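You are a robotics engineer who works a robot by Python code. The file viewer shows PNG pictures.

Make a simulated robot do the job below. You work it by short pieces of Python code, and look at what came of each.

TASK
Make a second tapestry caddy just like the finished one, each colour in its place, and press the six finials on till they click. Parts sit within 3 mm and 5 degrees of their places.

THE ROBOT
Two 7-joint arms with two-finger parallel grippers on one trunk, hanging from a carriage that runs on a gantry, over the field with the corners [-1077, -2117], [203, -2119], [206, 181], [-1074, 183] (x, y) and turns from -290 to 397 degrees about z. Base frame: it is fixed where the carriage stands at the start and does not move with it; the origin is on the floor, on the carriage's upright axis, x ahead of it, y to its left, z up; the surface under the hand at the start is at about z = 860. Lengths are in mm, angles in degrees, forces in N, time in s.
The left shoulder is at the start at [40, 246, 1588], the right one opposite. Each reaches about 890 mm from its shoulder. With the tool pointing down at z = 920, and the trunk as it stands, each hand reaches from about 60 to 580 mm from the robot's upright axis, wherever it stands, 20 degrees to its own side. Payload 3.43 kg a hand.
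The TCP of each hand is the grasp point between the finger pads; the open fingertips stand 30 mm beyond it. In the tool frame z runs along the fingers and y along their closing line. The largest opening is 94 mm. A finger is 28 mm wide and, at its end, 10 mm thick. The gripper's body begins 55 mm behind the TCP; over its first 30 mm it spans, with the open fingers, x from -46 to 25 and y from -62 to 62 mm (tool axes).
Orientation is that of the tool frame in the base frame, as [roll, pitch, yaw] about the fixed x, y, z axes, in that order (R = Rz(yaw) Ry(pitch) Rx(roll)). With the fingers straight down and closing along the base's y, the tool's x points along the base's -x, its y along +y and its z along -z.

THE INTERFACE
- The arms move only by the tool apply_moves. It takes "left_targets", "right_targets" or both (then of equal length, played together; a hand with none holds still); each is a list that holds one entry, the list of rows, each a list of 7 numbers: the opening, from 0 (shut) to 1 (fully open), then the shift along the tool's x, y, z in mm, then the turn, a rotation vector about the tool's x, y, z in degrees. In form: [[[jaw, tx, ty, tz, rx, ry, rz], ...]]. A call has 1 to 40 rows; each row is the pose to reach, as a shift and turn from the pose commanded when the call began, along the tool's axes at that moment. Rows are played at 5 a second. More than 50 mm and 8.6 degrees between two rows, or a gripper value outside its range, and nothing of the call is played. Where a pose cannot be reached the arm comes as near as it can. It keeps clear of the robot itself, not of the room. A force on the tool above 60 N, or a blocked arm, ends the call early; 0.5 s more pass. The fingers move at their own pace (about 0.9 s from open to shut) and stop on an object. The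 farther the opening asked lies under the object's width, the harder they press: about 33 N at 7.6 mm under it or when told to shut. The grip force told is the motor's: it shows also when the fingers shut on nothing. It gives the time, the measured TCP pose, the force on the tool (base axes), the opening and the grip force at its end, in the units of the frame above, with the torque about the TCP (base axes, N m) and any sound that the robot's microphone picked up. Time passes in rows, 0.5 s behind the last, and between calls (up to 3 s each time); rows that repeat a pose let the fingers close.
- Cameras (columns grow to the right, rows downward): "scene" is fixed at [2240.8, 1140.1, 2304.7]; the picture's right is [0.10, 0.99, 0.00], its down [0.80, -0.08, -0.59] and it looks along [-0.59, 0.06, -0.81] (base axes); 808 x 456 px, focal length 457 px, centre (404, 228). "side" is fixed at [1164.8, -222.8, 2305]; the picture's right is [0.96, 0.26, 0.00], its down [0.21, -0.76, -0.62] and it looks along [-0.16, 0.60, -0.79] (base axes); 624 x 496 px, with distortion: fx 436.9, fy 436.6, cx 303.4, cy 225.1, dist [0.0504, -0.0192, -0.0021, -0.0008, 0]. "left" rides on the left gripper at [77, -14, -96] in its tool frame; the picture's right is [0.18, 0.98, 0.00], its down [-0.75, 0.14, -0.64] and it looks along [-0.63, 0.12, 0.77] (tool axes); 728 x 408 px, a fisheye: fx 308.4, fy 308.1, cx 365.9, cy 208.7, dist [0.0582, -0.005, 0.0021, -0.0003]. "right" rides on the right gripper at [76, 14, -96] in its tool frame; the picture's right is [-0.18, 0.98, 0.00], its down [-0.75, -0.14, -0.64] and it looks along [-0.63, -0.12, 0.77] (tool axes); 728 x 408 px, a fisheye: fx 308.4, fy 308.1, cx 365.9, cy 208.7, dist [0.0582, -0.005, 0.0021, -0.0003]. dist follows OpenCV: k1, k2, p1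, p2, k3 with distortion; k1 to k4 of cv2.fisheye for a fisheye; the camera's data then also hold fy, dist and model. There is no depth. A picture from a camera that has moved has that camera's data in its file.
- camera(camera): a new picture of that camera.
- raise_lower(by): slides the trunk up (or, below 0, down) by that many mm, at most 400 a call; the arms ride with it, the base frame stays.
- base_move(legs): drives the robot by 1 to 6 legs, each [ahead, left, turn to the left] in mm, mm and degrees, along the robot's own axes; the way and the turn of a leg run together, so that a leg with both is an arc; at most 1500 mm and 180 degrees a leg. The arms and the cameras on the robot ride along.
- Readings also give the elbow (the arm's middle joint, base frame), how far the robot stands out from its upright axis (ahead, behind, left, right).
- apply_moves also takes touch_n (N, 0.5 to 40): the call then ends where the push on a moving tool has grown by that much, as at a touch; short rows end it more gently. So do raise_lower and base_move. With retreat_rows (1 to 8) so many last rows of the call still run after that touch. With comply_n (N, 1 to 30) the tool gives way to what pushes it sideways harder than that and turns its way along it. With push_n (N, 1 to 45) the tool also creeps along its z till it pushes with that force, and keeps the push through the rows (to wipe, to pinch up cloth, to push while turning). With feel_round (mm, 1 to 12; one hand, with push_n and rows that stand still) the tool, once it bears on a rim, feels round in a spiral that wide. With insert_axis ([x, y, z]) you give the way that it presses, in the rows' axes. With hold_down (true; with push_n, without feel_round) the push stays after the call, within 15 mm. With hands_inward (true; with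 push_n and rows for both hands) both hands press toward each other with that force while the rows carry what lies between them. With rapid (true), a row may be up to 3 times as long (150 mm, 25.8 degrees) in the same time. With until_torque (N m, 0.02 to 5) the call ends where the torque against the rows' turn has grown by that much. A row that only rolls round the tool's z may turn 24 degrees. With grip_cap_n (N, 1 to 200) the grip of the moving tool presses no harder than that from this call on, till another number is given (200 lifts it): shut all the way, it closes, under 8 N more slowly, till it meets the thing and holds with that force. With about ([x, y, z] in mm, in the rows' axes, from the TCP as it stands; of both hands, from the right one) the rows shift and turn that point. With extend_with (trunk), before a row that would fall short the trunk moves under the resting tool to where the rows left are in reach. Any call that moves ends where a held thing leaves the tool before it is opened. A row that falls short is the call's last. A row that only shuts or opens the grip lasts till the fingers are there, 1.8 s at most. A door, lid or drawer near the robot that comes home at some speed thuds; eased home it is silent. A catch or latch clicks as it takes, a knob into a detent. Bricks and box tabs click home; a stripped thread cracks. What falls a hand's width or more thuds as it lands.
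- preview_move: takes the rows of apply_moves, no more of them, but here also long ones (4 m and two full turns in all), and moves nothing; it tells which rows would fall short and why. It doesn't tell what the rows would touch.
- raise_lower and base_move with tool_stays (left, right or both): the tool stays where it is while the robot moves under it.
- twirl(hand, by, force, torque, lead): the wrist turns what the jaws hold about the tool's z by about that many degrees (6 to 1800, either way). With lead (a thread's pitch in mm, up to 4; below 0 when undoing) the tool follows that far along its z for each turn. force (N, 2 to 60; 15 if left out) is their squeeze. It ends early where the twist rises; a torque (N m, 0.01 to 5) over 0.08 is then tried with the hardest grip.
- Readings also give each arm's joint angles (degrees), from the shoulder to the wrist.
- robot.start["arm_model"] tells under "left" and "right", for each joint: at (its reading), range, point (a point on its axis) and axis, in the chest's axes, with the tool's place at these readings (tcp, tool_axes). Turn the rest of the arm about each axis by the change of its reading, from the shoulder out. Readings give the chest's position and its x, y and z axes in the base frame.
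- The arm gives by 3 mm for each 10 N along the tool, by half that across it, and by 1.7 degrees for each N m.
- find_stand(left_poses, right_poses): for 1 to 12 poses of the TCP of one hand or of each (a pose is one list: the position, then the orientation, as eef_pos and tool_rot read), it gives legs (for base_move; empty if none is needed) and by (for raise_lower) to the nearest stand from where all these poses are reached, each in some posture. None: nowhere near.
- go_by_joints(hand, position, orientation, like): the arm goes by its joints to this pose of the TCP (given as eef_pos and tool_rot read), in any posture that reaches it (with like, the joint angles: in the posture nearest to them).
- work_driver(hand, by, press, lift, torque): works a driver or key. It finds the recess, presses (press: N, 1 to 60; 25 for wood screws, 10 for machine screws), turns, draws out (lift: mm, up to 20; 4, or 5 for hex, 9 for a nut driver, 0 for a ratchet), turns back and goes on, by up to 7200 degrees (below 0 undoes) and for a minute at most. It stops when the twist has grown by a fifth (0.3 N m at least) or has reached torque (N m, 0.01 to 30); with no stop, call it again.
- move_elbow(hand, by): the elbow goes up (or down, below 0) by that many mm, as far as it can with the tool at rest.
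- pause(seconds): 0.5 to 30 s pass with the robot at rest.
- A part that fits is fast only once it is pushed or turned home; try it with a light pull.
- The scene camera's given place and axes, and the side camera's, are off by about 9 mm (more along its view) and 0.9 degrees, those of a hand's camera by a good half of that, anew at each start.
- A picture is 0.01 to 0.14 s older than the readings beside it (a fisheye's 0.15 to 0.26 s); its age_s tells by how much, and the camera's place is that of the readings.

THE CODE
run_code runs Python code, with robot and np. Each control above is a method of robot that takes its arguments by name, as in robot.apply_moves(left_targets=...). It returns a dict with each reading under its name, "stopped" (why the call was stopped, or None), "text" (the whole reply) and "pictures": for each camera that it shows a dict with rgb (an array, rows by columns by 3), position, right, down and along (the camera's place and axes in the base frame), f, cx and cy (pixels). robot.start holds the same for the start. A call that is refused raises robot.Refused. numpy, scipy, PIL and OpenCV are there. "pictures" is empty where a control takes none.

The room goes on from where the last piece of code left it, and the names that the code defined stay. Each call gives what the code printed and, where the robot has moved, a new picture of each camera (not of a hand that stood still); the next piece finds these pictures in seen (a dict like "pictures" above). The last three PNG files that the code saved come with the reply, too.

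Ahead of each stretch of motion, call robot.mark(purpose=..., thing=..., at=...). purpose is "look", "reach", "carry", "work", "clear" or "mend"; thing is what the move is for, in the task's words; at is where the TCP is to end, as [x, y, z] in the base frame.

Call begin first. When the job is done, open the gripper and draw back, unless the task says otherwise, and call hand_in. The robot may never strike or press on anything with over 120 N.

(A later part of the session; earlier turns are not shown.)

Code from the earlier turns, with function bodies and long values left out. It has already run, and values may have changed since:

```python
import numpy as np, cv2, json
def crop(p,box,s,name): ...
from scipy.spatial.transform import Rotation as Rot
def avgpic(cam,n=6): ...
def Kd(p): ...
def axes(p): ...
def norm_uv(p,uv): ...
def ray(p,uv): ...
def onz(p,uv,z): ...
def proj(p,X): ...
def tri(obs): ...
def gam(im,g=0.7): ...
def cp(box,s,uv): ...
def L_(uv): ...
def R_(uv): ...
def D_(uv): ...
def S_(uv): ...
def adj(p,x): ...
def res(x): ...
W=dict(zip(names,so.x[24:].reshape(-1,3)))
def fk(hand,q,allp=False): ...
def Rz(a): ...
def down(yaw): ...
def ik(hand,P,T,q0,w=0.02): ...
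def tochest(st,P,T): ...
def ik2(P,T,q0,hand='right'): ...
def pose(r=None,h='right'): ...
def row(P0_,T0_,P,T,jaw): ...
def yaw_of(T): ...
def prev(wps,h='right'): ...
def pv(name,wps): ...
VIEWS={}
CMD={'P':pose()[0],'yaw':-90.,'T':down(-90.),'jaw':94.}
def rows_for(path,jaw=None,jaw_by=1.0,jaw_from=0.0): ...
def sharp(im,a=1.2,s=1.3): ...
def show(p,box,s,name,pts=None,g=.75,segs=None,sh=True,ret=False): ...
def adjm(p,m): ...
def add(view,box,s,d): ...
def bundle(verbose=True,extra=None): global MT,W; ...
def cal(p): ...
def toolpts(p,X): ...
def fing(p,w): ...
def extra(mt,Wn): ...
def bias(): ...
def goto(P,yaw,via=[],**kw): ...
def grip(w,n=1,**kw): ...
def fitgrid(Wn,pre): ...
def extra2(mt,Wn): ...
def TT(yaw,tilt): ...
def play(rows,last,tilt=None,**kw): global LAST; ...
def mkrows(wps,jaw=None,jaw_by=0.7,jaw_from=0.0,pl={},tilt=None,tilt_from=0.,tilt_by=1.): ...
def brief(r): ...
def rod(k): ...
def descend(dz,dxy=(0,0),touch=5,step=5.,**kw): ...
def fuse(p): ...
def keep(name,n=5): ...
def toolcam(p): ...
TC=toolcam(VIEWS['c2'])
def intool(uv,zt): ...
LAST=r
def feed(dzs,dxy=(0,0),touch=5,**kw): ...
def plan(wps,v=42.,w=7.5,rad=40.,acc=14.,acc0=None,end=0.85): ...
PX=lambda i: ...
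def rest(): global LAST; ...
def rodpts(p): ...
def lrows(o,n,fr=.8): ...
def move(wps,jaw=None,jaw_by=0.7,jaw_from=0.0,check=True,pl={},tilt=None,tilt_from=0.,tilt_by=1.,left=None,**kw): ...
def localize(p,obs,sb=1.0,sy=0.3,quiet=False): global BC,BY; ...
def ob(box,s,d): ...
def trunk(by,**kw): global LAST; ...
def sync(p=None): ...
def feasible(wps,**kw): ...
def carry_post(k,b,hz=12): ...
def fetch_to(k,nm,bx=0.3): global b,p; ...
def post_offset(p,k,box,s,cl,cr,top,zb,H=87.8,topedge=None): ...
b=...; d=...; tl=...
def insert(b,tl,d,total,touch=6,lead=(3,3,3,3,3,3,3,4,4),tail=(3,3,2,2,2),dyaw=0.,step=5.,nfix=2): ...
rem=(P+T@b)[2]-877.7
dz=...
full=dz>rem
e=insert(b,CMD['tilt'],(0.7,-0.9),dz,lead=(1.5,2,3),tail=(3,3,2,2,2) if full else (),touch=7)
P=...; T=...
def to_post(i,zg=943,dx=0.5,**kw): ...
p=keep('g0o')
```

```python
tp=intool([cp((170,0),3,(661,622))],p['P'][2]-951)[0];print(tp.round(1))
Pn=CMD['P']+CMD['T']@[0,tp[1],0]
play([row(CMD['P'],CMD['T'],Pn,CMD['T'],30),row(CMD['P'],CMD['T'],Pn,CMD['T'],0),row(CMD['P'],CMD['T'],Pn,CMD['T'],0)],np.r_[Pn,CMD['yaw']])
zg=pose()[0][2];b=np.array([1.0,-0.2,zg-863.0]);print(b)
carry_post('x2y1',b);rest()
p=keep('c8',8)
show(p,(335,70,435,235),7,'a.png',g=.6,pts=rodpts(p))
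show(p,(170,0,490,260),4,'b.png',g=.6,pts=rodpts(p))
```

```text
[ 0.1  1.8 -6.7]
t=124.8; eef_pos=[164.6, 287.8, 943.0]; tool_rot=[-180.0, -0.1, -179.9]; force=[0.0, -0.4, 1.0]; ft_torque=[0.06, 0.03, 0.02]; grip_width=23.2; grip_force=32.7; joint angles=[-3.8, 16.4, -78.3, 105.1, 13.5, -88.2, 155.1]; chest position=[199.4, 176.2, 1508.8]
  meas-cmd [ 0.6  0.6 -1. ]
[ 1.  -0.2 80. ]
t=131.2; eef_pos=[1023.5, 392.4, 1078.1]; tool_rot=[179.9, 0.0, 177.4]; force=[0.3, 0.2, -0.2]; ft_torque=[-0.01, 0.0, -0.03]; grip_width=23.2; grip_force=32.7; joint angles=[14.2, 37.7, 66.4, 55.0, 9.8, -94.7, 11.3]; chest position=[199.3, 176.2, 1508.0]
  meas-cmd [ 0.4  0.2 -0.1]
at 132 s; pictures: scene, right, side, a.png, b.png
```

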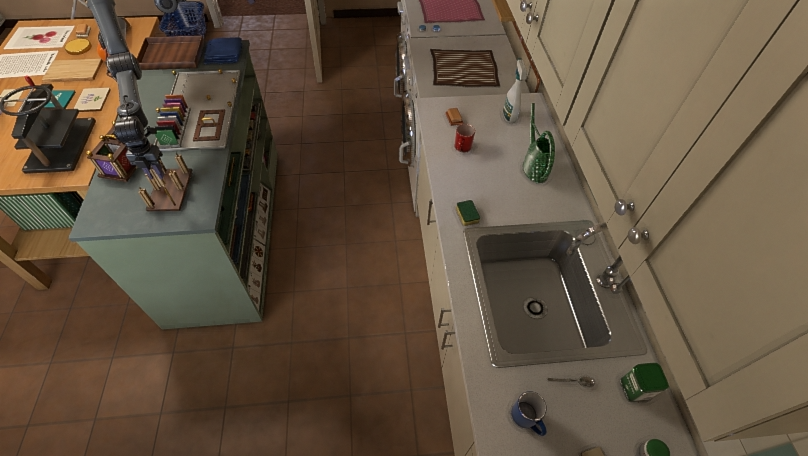

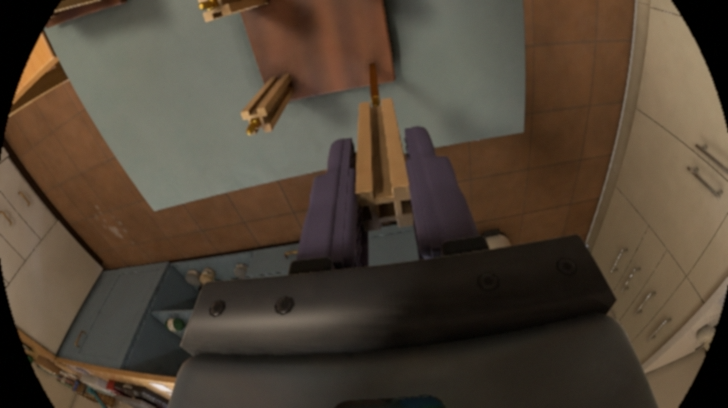

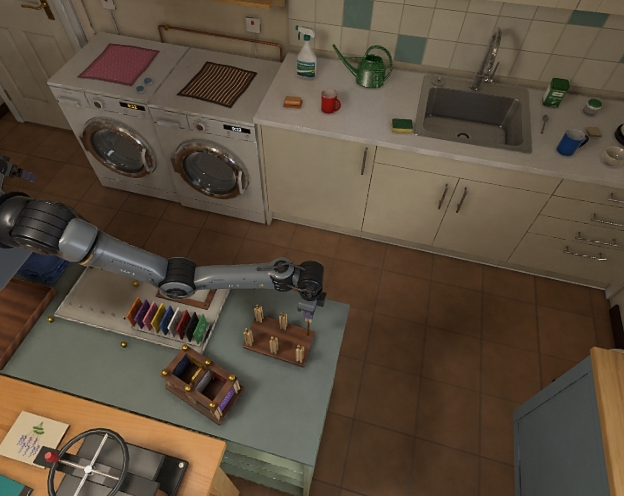

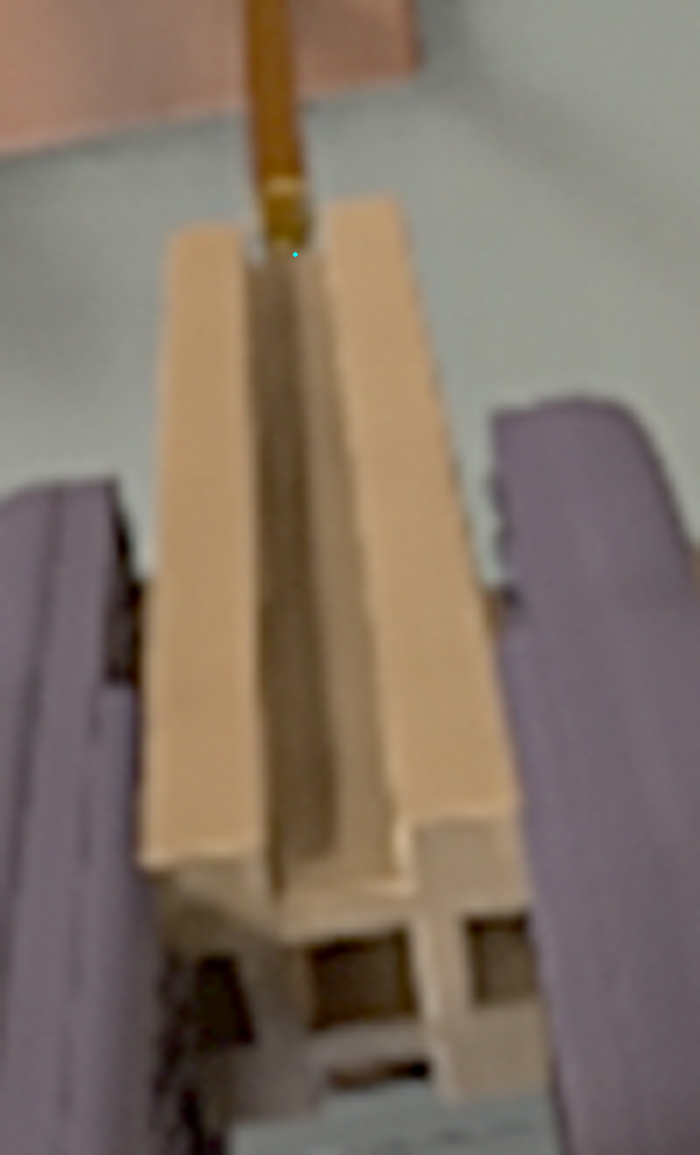

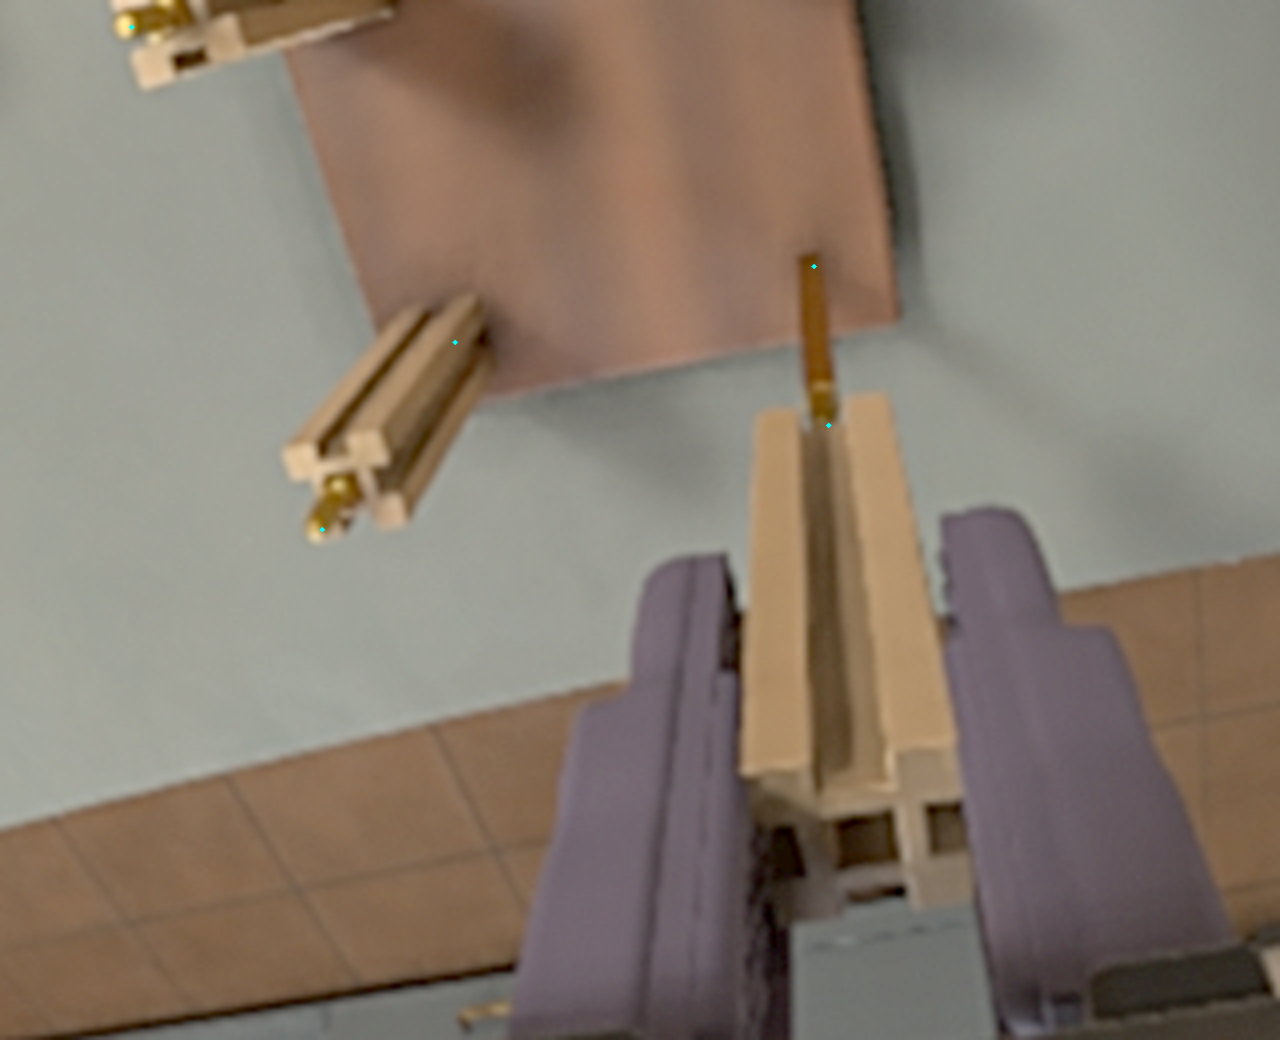

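```python
q=localize(p,ob((170,0),4,{'fx2y1':(811,266),'tx2y0':(319,529),'tx1y0':(127,26)}))
b,tl,d,Bw,dy=post_offset(q,'x2y1',(335,70),7,(170,232),(398,196),(363,980),80.0,topedge=[((143,862),(518,806))])
def reach_dz(want):
    for dz in [want]+list(np.arange(int(want//10)*10,0,-10)):
        t=robot.preview_move(right_targets=[[row(CMD['P'],CMD['T'],CMD['P']-[0,0,dz+3],CMD['T'],0)]])['text']
        if 'every row' in t: return dz
tot=Bw[2]-877.0+4;dz=reach_dz(tot);print(tot,dz)
full=dz>=tot
if not full: dz=min(dz,90)
e=insert(b,np.r_[tl[:2]*.8,0],d,dz,lead=(1.5,2,3,3,3,3,3,3,4,4),tail=(3,3,2,2,2) if full else (),touch=7)
if not LAST['stopped'] and not full:
    trunk(-(e[2]-877+2),touch_n=6);P,T=pose();print('lower end',(P+T@b).round(1))
p=keep('i8');show(p,(0,0,480,290),3,'a.png',g=.6,pts=rodpts(p))
```

```text
pose fix [ 0.01  0.02 -0.02  0.01 -0.   -0.  ] base shift [-0.24 -0.42 -0.03] -> [929.7 351.1] -2.87 resid px [ 0.1 -0.1 -0.1  0.   0.1  0.1]
yaw in hand [0.8 0.1] turn needed 0.3 edge [[11.2, -9.8, 80.0], [10.9, 9.9, 80.0]] top [ 0.   0.3 -7.8] bottom [ 1.1 -0.  80. ] tilt needed [-0.24 -0.68  0.  ] bottom world [1022.6  392.1  997.9] to rod [-0.77 -0.57]
124.91613973585402 110
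t=136.6; eef_pos=[1022.9, 391.7, 988.3]; tool_rot=[179.8, 0.6, 177.4]; force=[1.1, -0.7, -0.8]; ft_torque=[-0.01, 0.03, 0.01]; grip_width=23.2; grip_force=33.1; joint angles=[16.7, 40.2, 67.4, 35.4, 7.9, -77.6, 12.0]; chest position=[199.4, 176.2, 1508.0]
  meas-cmd [1.4 0.3 0.1]
lower end now [1022.7  392.   908.3]
t=139.5; eef_pos=[1022.7, 391.5, 957.6]; tool_rot=[179.8, 0.6, 177.4]; force=[2.4, 0.6, -0.9]; ft_torque=[0.0, 0.07, 0.01]; grip_width=23.2; grip_force=33.4; joint angles=[16.4, 39.9, 67.4, 36.3, 7.2, -78.2, 12.7]; chest position=[200.8, 175.9, 1476.0]
  >> the force on the tool changed by as much as was asked; the commanded pose is now the measured one ['stopped: the force on the tool changed by as much as was asked; the commanded pose is now the measured one']
  meas-cmd [1.2 0.1 1.4]
lower end [1022.5  391.8  877.6]
at 139 s; pictures: scene, right, left, side, a.png
```

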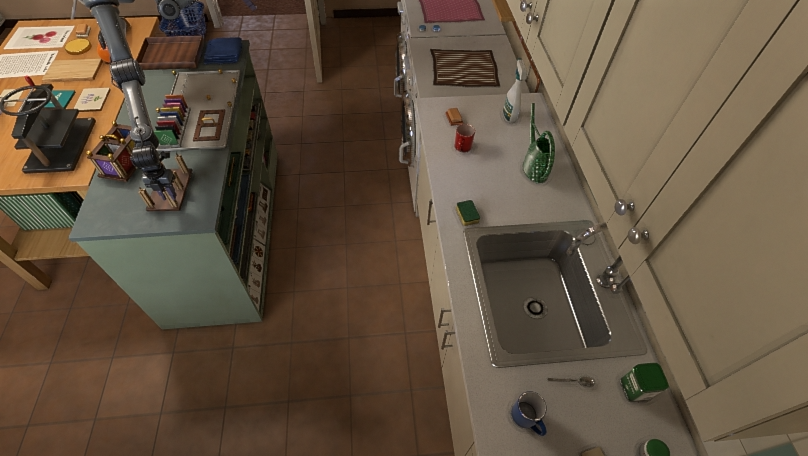

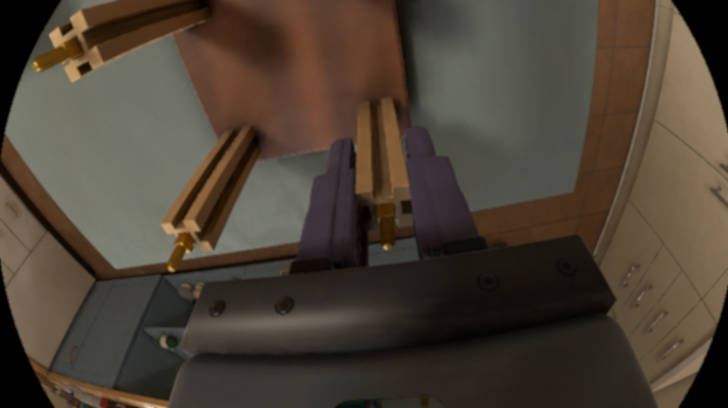

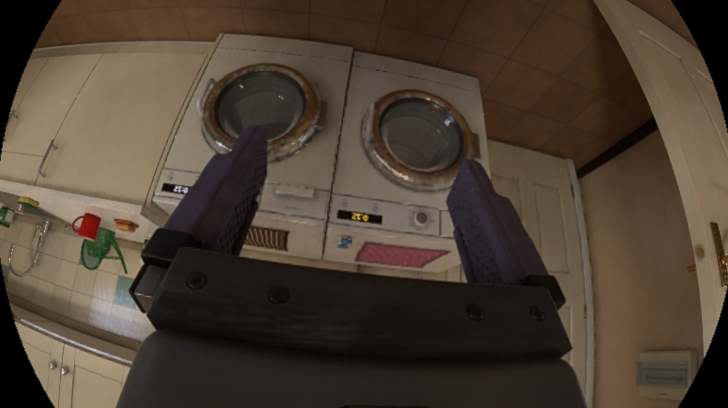

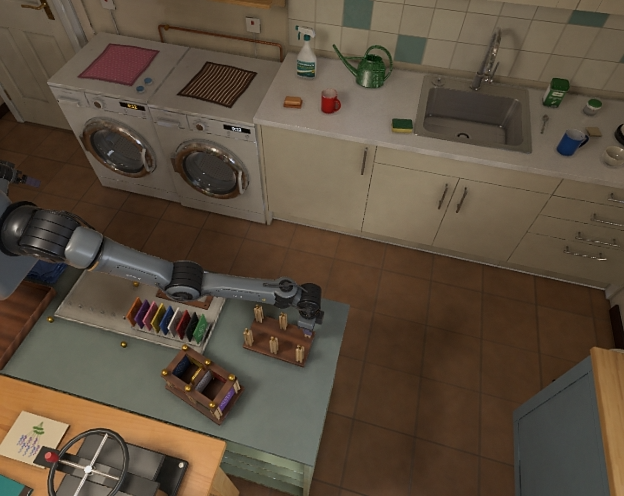

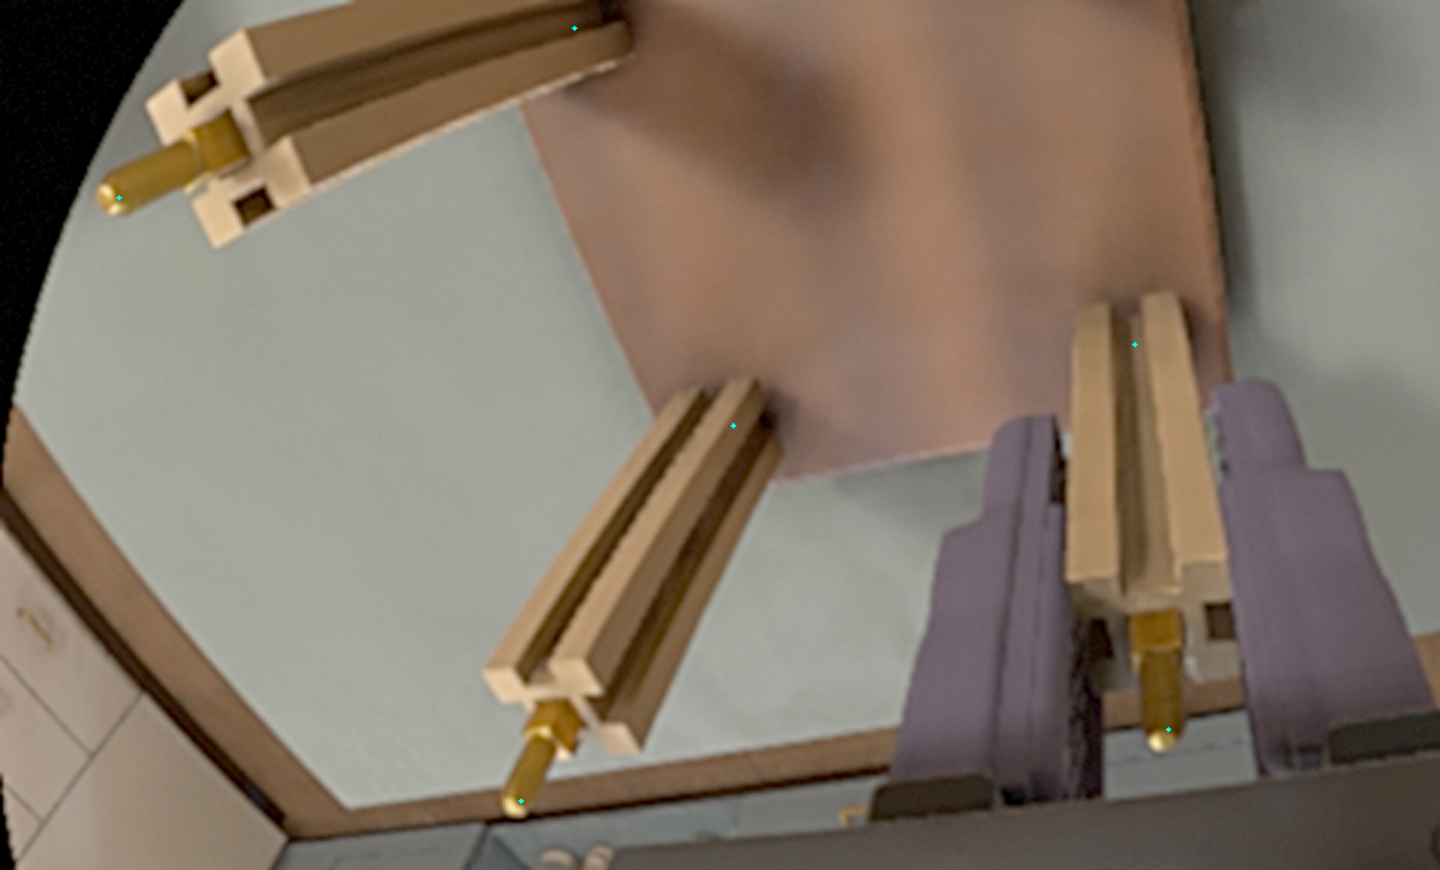

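```python
def inplane(uv,axis,val):
    d=ray(TC,uv);o=TC['position'];return o+d*((val-o[axis])/d[:,axis])[:,None]
print(inplane([cp((170,0),3,u) for u in [(756,380),(800,373),(828,392),(855,461),(893,465),(935,560),(1003,695)]],0,14).round(1))
print(inplane([cp((170,0),3,u) for u in [(496,425),(455,432),(433,455),(421,522),(381,545),(355,645),(315,787)]],0,14).round(1))
cs=bundle(('or','pu','ye','re','gr'),extra2)
g=VIEWS['h5']
show(g,(335,120,475,270),8,'a.png',g=.6)
g=VIEWS['start'];show(g,(520,0,630,180),7,'b.png',g=.6)
```

```text
[[ 14.   20.4  28.9]
 [ 14.   27.1  29.2]
 [ 14.   29.7  21.8]
 [ 14.   29.    2.3]
 [ 14.   33.4   0.2]
 [ 14.   32.7 -19.6]
 [ 14.   33.3 -40.4]]
[[ 14.  -19.2  28.2]
 [ 14.  -25.7  28.4]
 [ 14.  -28.3  22.2]
 [ 14.  -27.4   4.1]
 [ 14.  -32.3   0.2]
 [ 14.  -31.8 -19.5]
 [ 14.  -31.9 -40.4]]
cost 102.5 R mount [-6.52  2.41  0.8   0.24  0.14 -0.17] sd [0.35 0.39 0.86 0.08 0.07 0.06] L [ 1.64 -1.17 -0.14 -0.53 -0.03 -0.12]
or0 [428.4 262.6 951.4] {'L': 0.6, 'R': 0.2, 'D': 0.8, 'S': 0.2, 'h5': 0.2}
or1 [427.5 338.9 950. ] {'L': 0.2, 'R': 0.3, 'D': 0.4, 'S': 0.2}
pu0 [457.1 263.  951.6] {'R': 0.1, 'D': 0.2, 'L': 0.2, 'h5': 0.1}
pu1 [456.8 338.4 951.8] {'R': 0.1, 'D': 0.6, 'L': 0.3}
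ye0 [517.1 261.5 952. ] {'R': 0.1, 'D': 0.6}
ye1 [516.5 338.5 951.1] {'R': 0.1, 'D': 0.3}
re0 [607.5 262.6 949.8] {'R': 0.1, 'D': 0.6}
re1 [607.  338.5 949.6] {'R': 0.0, 'D': 0.1}
gr0 [668.3 262.8 951.8] {'D': 0.2, 'S': 0.2}
gr1 [665.7 338.9 949.2] {'R': 0.2, 'D': 0.6, 'S': 0.3}
at 139 s; pictures: a.png, b.png
```

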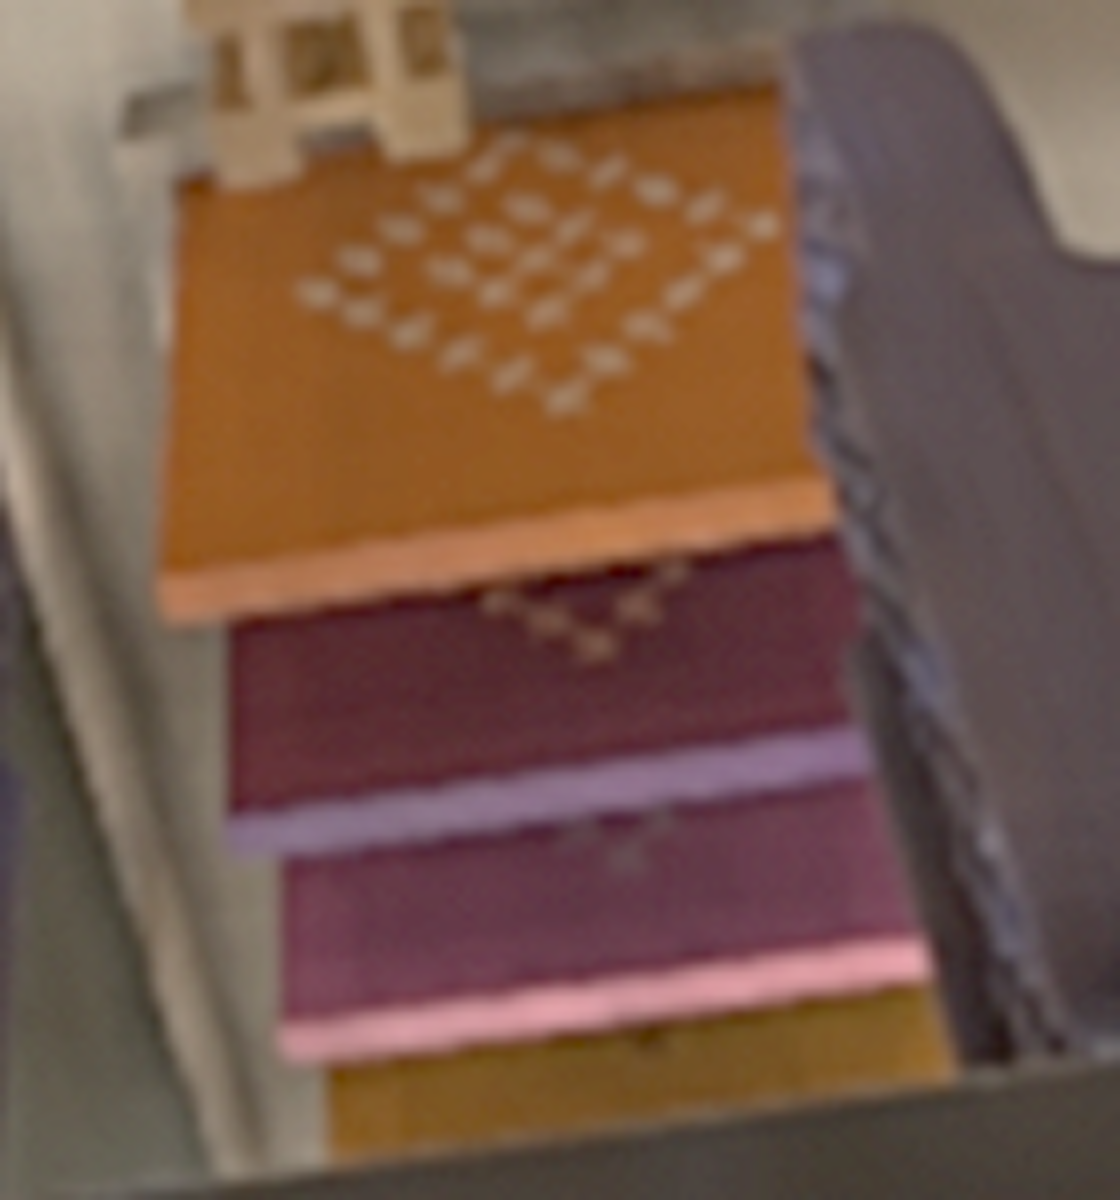

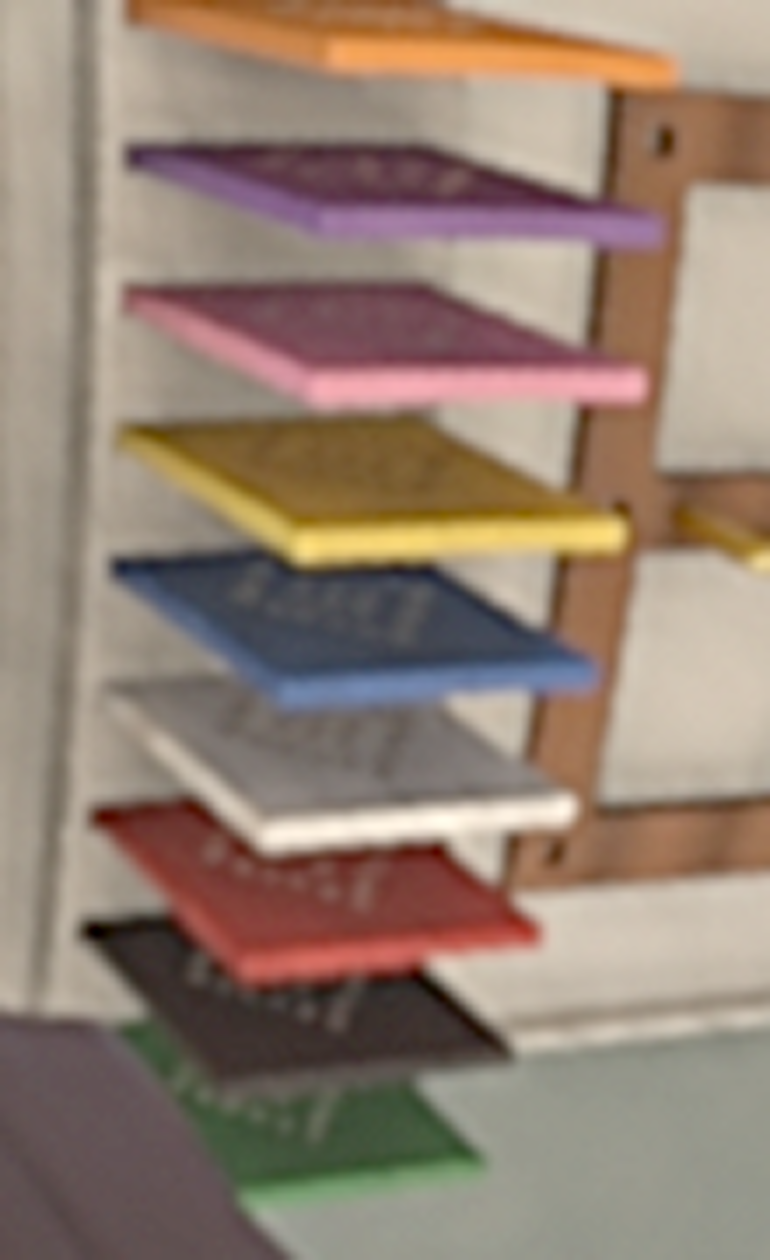

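```python
sync(p)
robot.mark(purpose="clear",thing="post on its rod",at=[1022,391,1047])
grip(38)
trunk(88)
p=keep('r8');print(np.degrees(Rot.from_matrix(CMD['T'].T@p['T']).as_rotvec()).round(2))
PANX={'orange':427.6,'purple':457.2,'pink':487,'yellow':517,'blue':547,'white':577,'red':607.2,'black':637,'green':667}
PANY=300.7
for nm in ('green','red','white','blue','yellow','purple','orange'):
    x=PANX[nm]
    for yv in (330,380,430):
        t=prev([(850,360,1040,215),(max(x+60,600),yv,1020,255),(x,PANY,1000,270),(x,PANY,950,270),(x,PANY,1050,270),(max(x+100,600),yv,1060,260),(800,350,1085,230),(885,350,1085,177)])
        print(nm,yv,t[:140])
        if 'every' in t: break
```

```text
t=140.2; eef_pos=[1023.5, 392.6, 957.2]; tool_rot=[179.8, 0.6, 177.4]; force=[0.2, 0.5, 0.7]; ft_torque=[0.03, 0.03, 0.01]; grip_width=38.1; grip_force=0.0; joint angles=[16.5, 40.0, 67.4, 36.0, 7.2, -78.0, 12.7]; chest position=[200.5, 175.9, 1476.0]
  meas-cmd [ 1.   1.4 -0.8]
t=141.9; eef_pos=[1021.7, 390.8, 1045.5]; tool_rot=[179.8, 0.6, 177.4]; force=[0.2, 0.3, 0.0]; ft_torque=[0.0, -0.02, 0.01]; grip_width=38.1; grip_force=0.0; joint angles=[16.4, 40.0, 67.4, 36.0, 7.1, -78.0, 12.8]; chest position=[199.8, 174.9, 1565.2]
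  meas-cmd [-0.8 -0.4 -1.7]
[-0.01  0.04 -0.03]
green 330 every row is in reach
red 330 every row is in reach
white 330 every row is in reach
blue 330 every row is in reach
yellow 330 every row is in reach
purple 330 every row is in reach
orange 330 right hand would fall short: row 6, 8 (row 6: the arm would meet the robot's body; short by 140.0 mm and 8.0 degrees; another posture of the
orange 380 every row is in reach
at 142 s; pictures: scene, right, left, side
```

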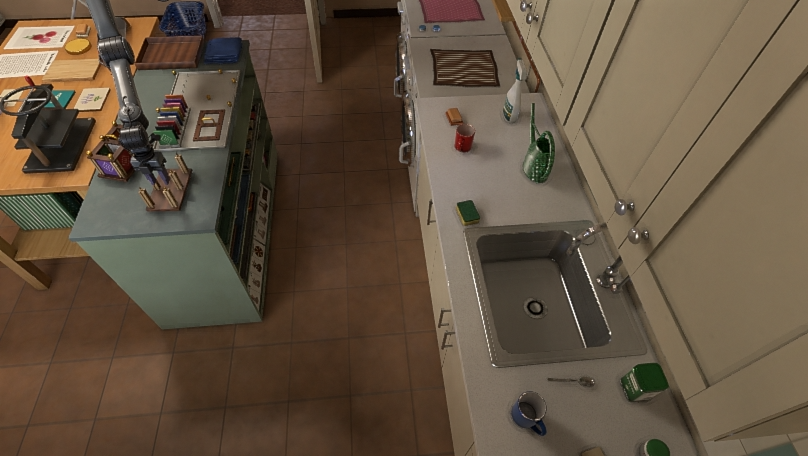

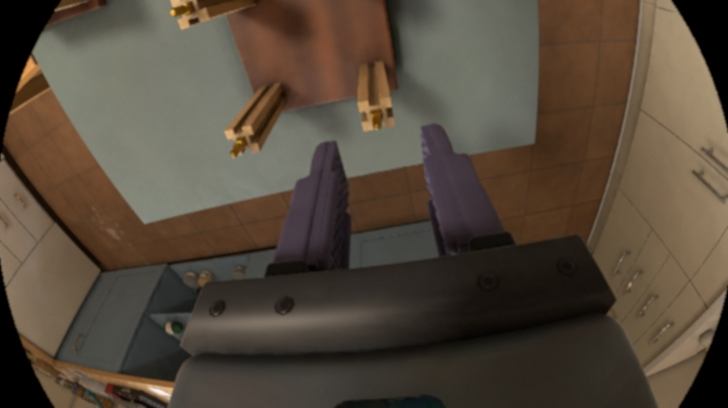

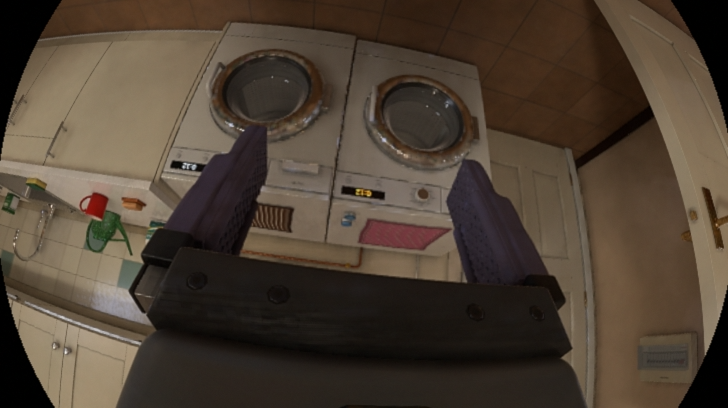

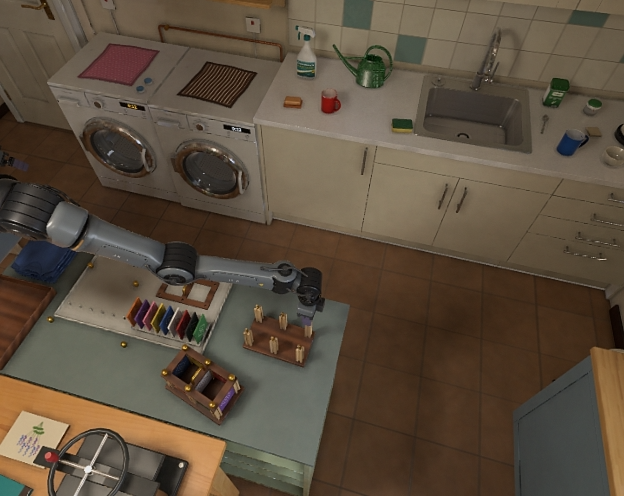

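```python
x=PANX['green']
robot.mark(purpose="reach",thing="green panel",at=[x,PANY,952])
move([(850,355,1045,218),(700,305,1025,262),(x,PANY,1000,270)],jaw=20,tilt=[0,0,0],pl=dict(v=46,rad=60,acc=10));rest()
p=keep('hg',8);show(p,(300,20,560,280),5,'a.png',g=.6,pts=proj(cal(p),[(PANX[n],PANY+s*38,951.3) for n in PANX for s in(-1,1)]))
```

```text
Traceback (most recent call last):
  File "code53", line 4, in <module>
    move([(850,355,1045,218),(700,305,1025,262),(x,PANY,1000,270)],jaw=20,tilt=[0,0,0],pl=dict(v=46,rad=60,acc=10));rest()
    ~~~~^^^^^^^^^^^^^^^^^^^^^^^^^^^^^^^^^^^^^^^^^^^^^^^^^^^^^^^^^^^^^^^^^^^^^^^^^^^^^^^^^^^^^^^^^^^^^^^^^^^^^^^^^^^
  File "code37", line 8, in move
    if 'every row' not in t: raise RuntimeError(t)
                             ^^^^^^^^^^^^^^^^^^^^^
RuntimeError: right hand would fall short: row 16, 17, 18 (row 16: the arm would meet the robot's body; short by 7.0 mm and 1.0 degrees; another posture of the arm reaches the last pose; with extend_with the robot looks for a place from which the rows are in reach)
at 142 s; pictures: scene, side
```

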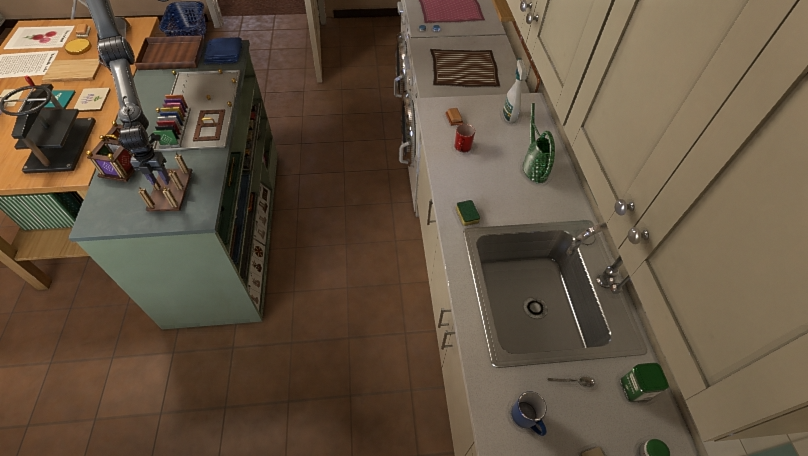

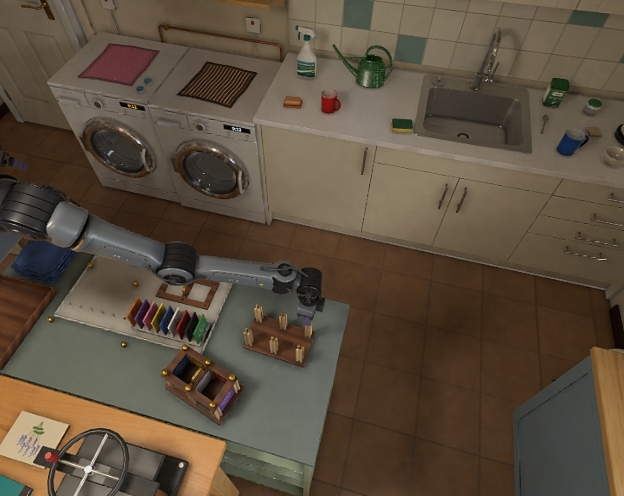

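```python
def first_ok(vars_,**a):
    for i,(wps,pl) in enumerate(vars_):
        try: ok,t=feasible(wps,pl=pl,**a)
        except ValueError: continue
        if ok:
            print('variant',i,np.round(wps).tolist());return wps,pl
        last=t
    raise RuntimeError(last)
def to_panel(nm,zend=1000,lift=None,yaw=270,jaw=20):
    x=PANX[nm];c=CMD['P'].copy();y0=CMD['yaw'];yaw=y0+(yaw-y0+180)%360-180
    robot.mark(purpose="reach",thing=nm+" panel",at=[x,PANY,952])
    V=[]
    for yv in (325,370,420,470):
        for f in (.5,.75,.25):
            w=[(c[0],c[1],lift,y0)] if lift else []
            w+=[(c[0]*.55+x*.45,.5*(c[1]+yv),1040,y0+(yaw-y0)*f),(x+50,yv,1015,y0+(yaw-y0)*min(1,f+.45)),(x,PANY,1000,yaw)]
            rad=([22] if lift else [])+[60,50]
            if zend<1000: w.append((x,PANY,zend,yaw));rad.append(14)
            V.append((w,dict(v=46,rad=rad,acc=9,acc0=14)))
    a=dict(jaw=jaw,tilt=[0,0,0],tilt_from=.15,tilt_by=.6,jaw_from=.2)
    wps,pl=first_ok(V,**a);return move(wps,pl=pl,**a)
to_panel('green');rest()
p=keep('hg',8);show(p,(300,20,560,280),5,'a.png',g=.6,pts=proj(cal(p),[(PANX[n],PANY+s*38,951.3) for n in PANX for s in(-1,1)]))
```

```text
variant 0 [[863.0, 358.0, 1040.0, -136.0], [717.0, 325.0, 1015.0, -95.0], [667.0, 301.0, 1000.0, -90.0]]
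t=146.8; eef_pos=[667.6, 300.7, 999.5]; tool_rot=[-179.9, 0.1, -90.0]; force=[-0.5, 0.2, -1.5]; ft_torque=[-0.02, 0.01, -0.02]; grip_width=19.8; grip_force=0.1; joint angles=[-8.8, -14.2, 78.5, 104.8, -81.9, -84.2, 3.0]; chest position=[200.1, 175.0, 1565.3]
  meas-cmd [ 0.6  0.  -0.5]
at 147 s; pictures: scene, right, side, a.png
```

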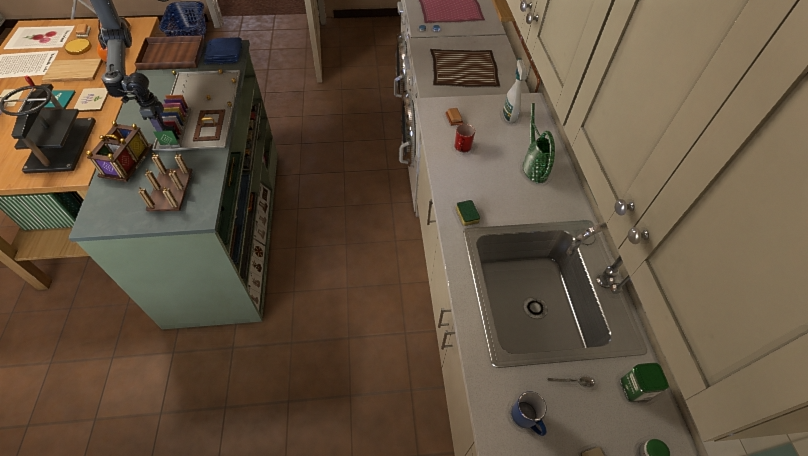

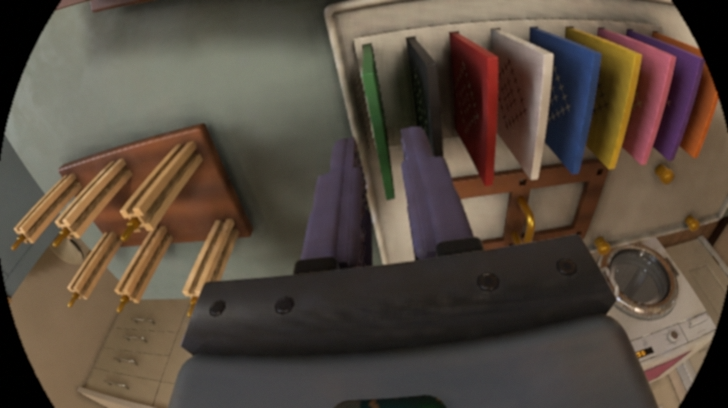

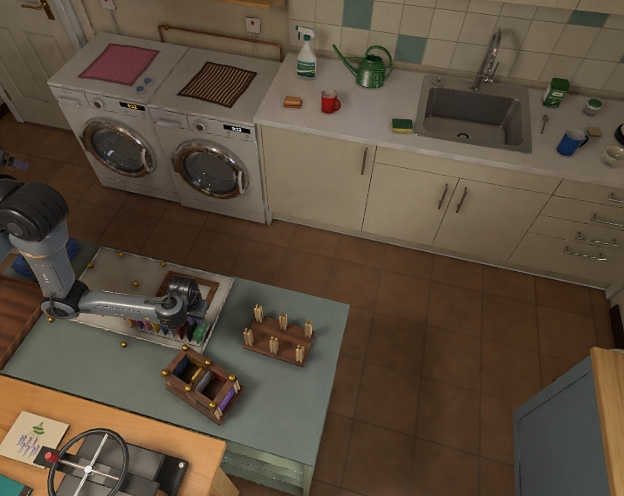

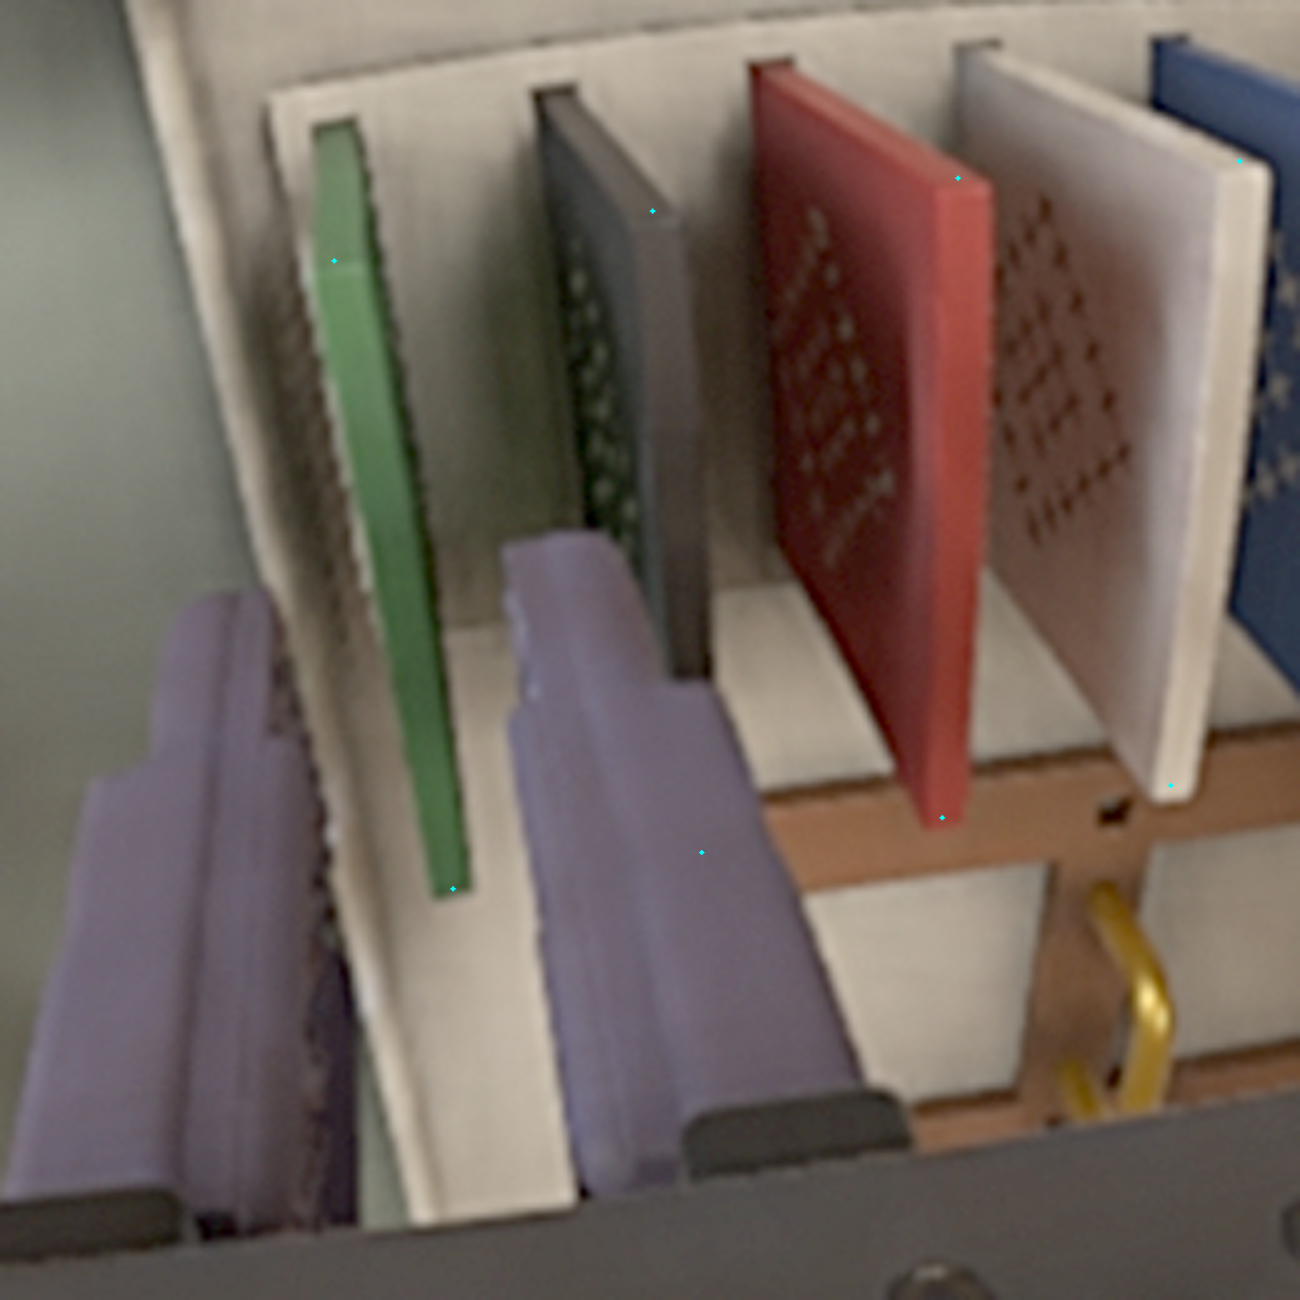

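```python
add('hg',(300,20),5,{'gr0':(338,263),'gr1':(452,893),'re0':(964,184),'re1':(942,827),'h10':(1113,811)})
add('hg',(0,0),1,{'fD':(666,174),'fB':(692.5,224)})
cs=bundle(('gr','re','fD','h10'),extra2);TC=toolcam(p);print(TC['position'])
q=cs['hg'];zt=np.mean([W[k][2] for k in('gr0','gr1','re0','re1')])
print(zt,onz(q,[cp((300,20),5,u) for u in [(312,266),(364,260),(434,897),(471,890),(938,188),(992,180),(925,828),(960,824),(1222,172),(1270,164),(1153,802),(1191,799)]],zt).round(1))
show(p,(540,15,728,200),7,'a.png',g=.6,pts=proj(cal(p),[(PANX[n],PANY+s*38,951.3) for n in PANX for s in(-1,1)]))
show(p,(0,110,260,330),5,'b.png',g=.6,pts=rodpts(p))
```

```text
cost 114.4 R mount [-6.46  2.27  0.17  0.31  0.06 -0.13] sd [0.32 0.4  0.73 0.07 0.06 0.05] L [ 1.93 -1.1  -0.57 -0.48 -0.05 -0.08]
fD [349.9 420.2 879.1] {'L': 0.2, 'D': 0.2, 'S': 0.4, 'h5': 0.4, 'L1': 0.0, 'g5': 0.4, 'hg': 1.7}
h10 [541.6 405.8 871.3] {'L': 0.5, 'R': 0.3, 'D': 0.3, 'S': 0.1, 'hg': 0.2}
re0 [606.4 262.6 952.3] {'R': 0.3, 'D': 0.6, 'hg': 0.1}
re1 [606.4 339.7 951.4] {'R': 0.6, 'D': 0.4, 'hg': 0.2}
gr0 [666.3 262.8 950.5] {'D': 0.5, 'S': 0.3, 'hg': 0.0}
gr1 [666.6 340.2 950. ] {'R': 0.6, 'D': 0.6, 'S': 0.4, 'hg': 0.1}
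[ 76.37067093   7.10569029 -97.2351767 ]
951.0372499305556 [[668.7 262.5 951. ]
 [663.8 262.8 951. ]
 [668.9 339.6 951. ]
 [664.3 339.4 951. ]
 [608.5 263.1 951. ]
 [603.  262.7 951. ]
 [608.4 339.9 951. ]
 [603.9 340.1 951. ]
 [578.1 263.3 951. ]
 [572.6 262.7 951. ]
 [578.  340.9 951. ]
 [572.6 341.3 951. ]]
at 147 s; pictures: a.png, b.png
```

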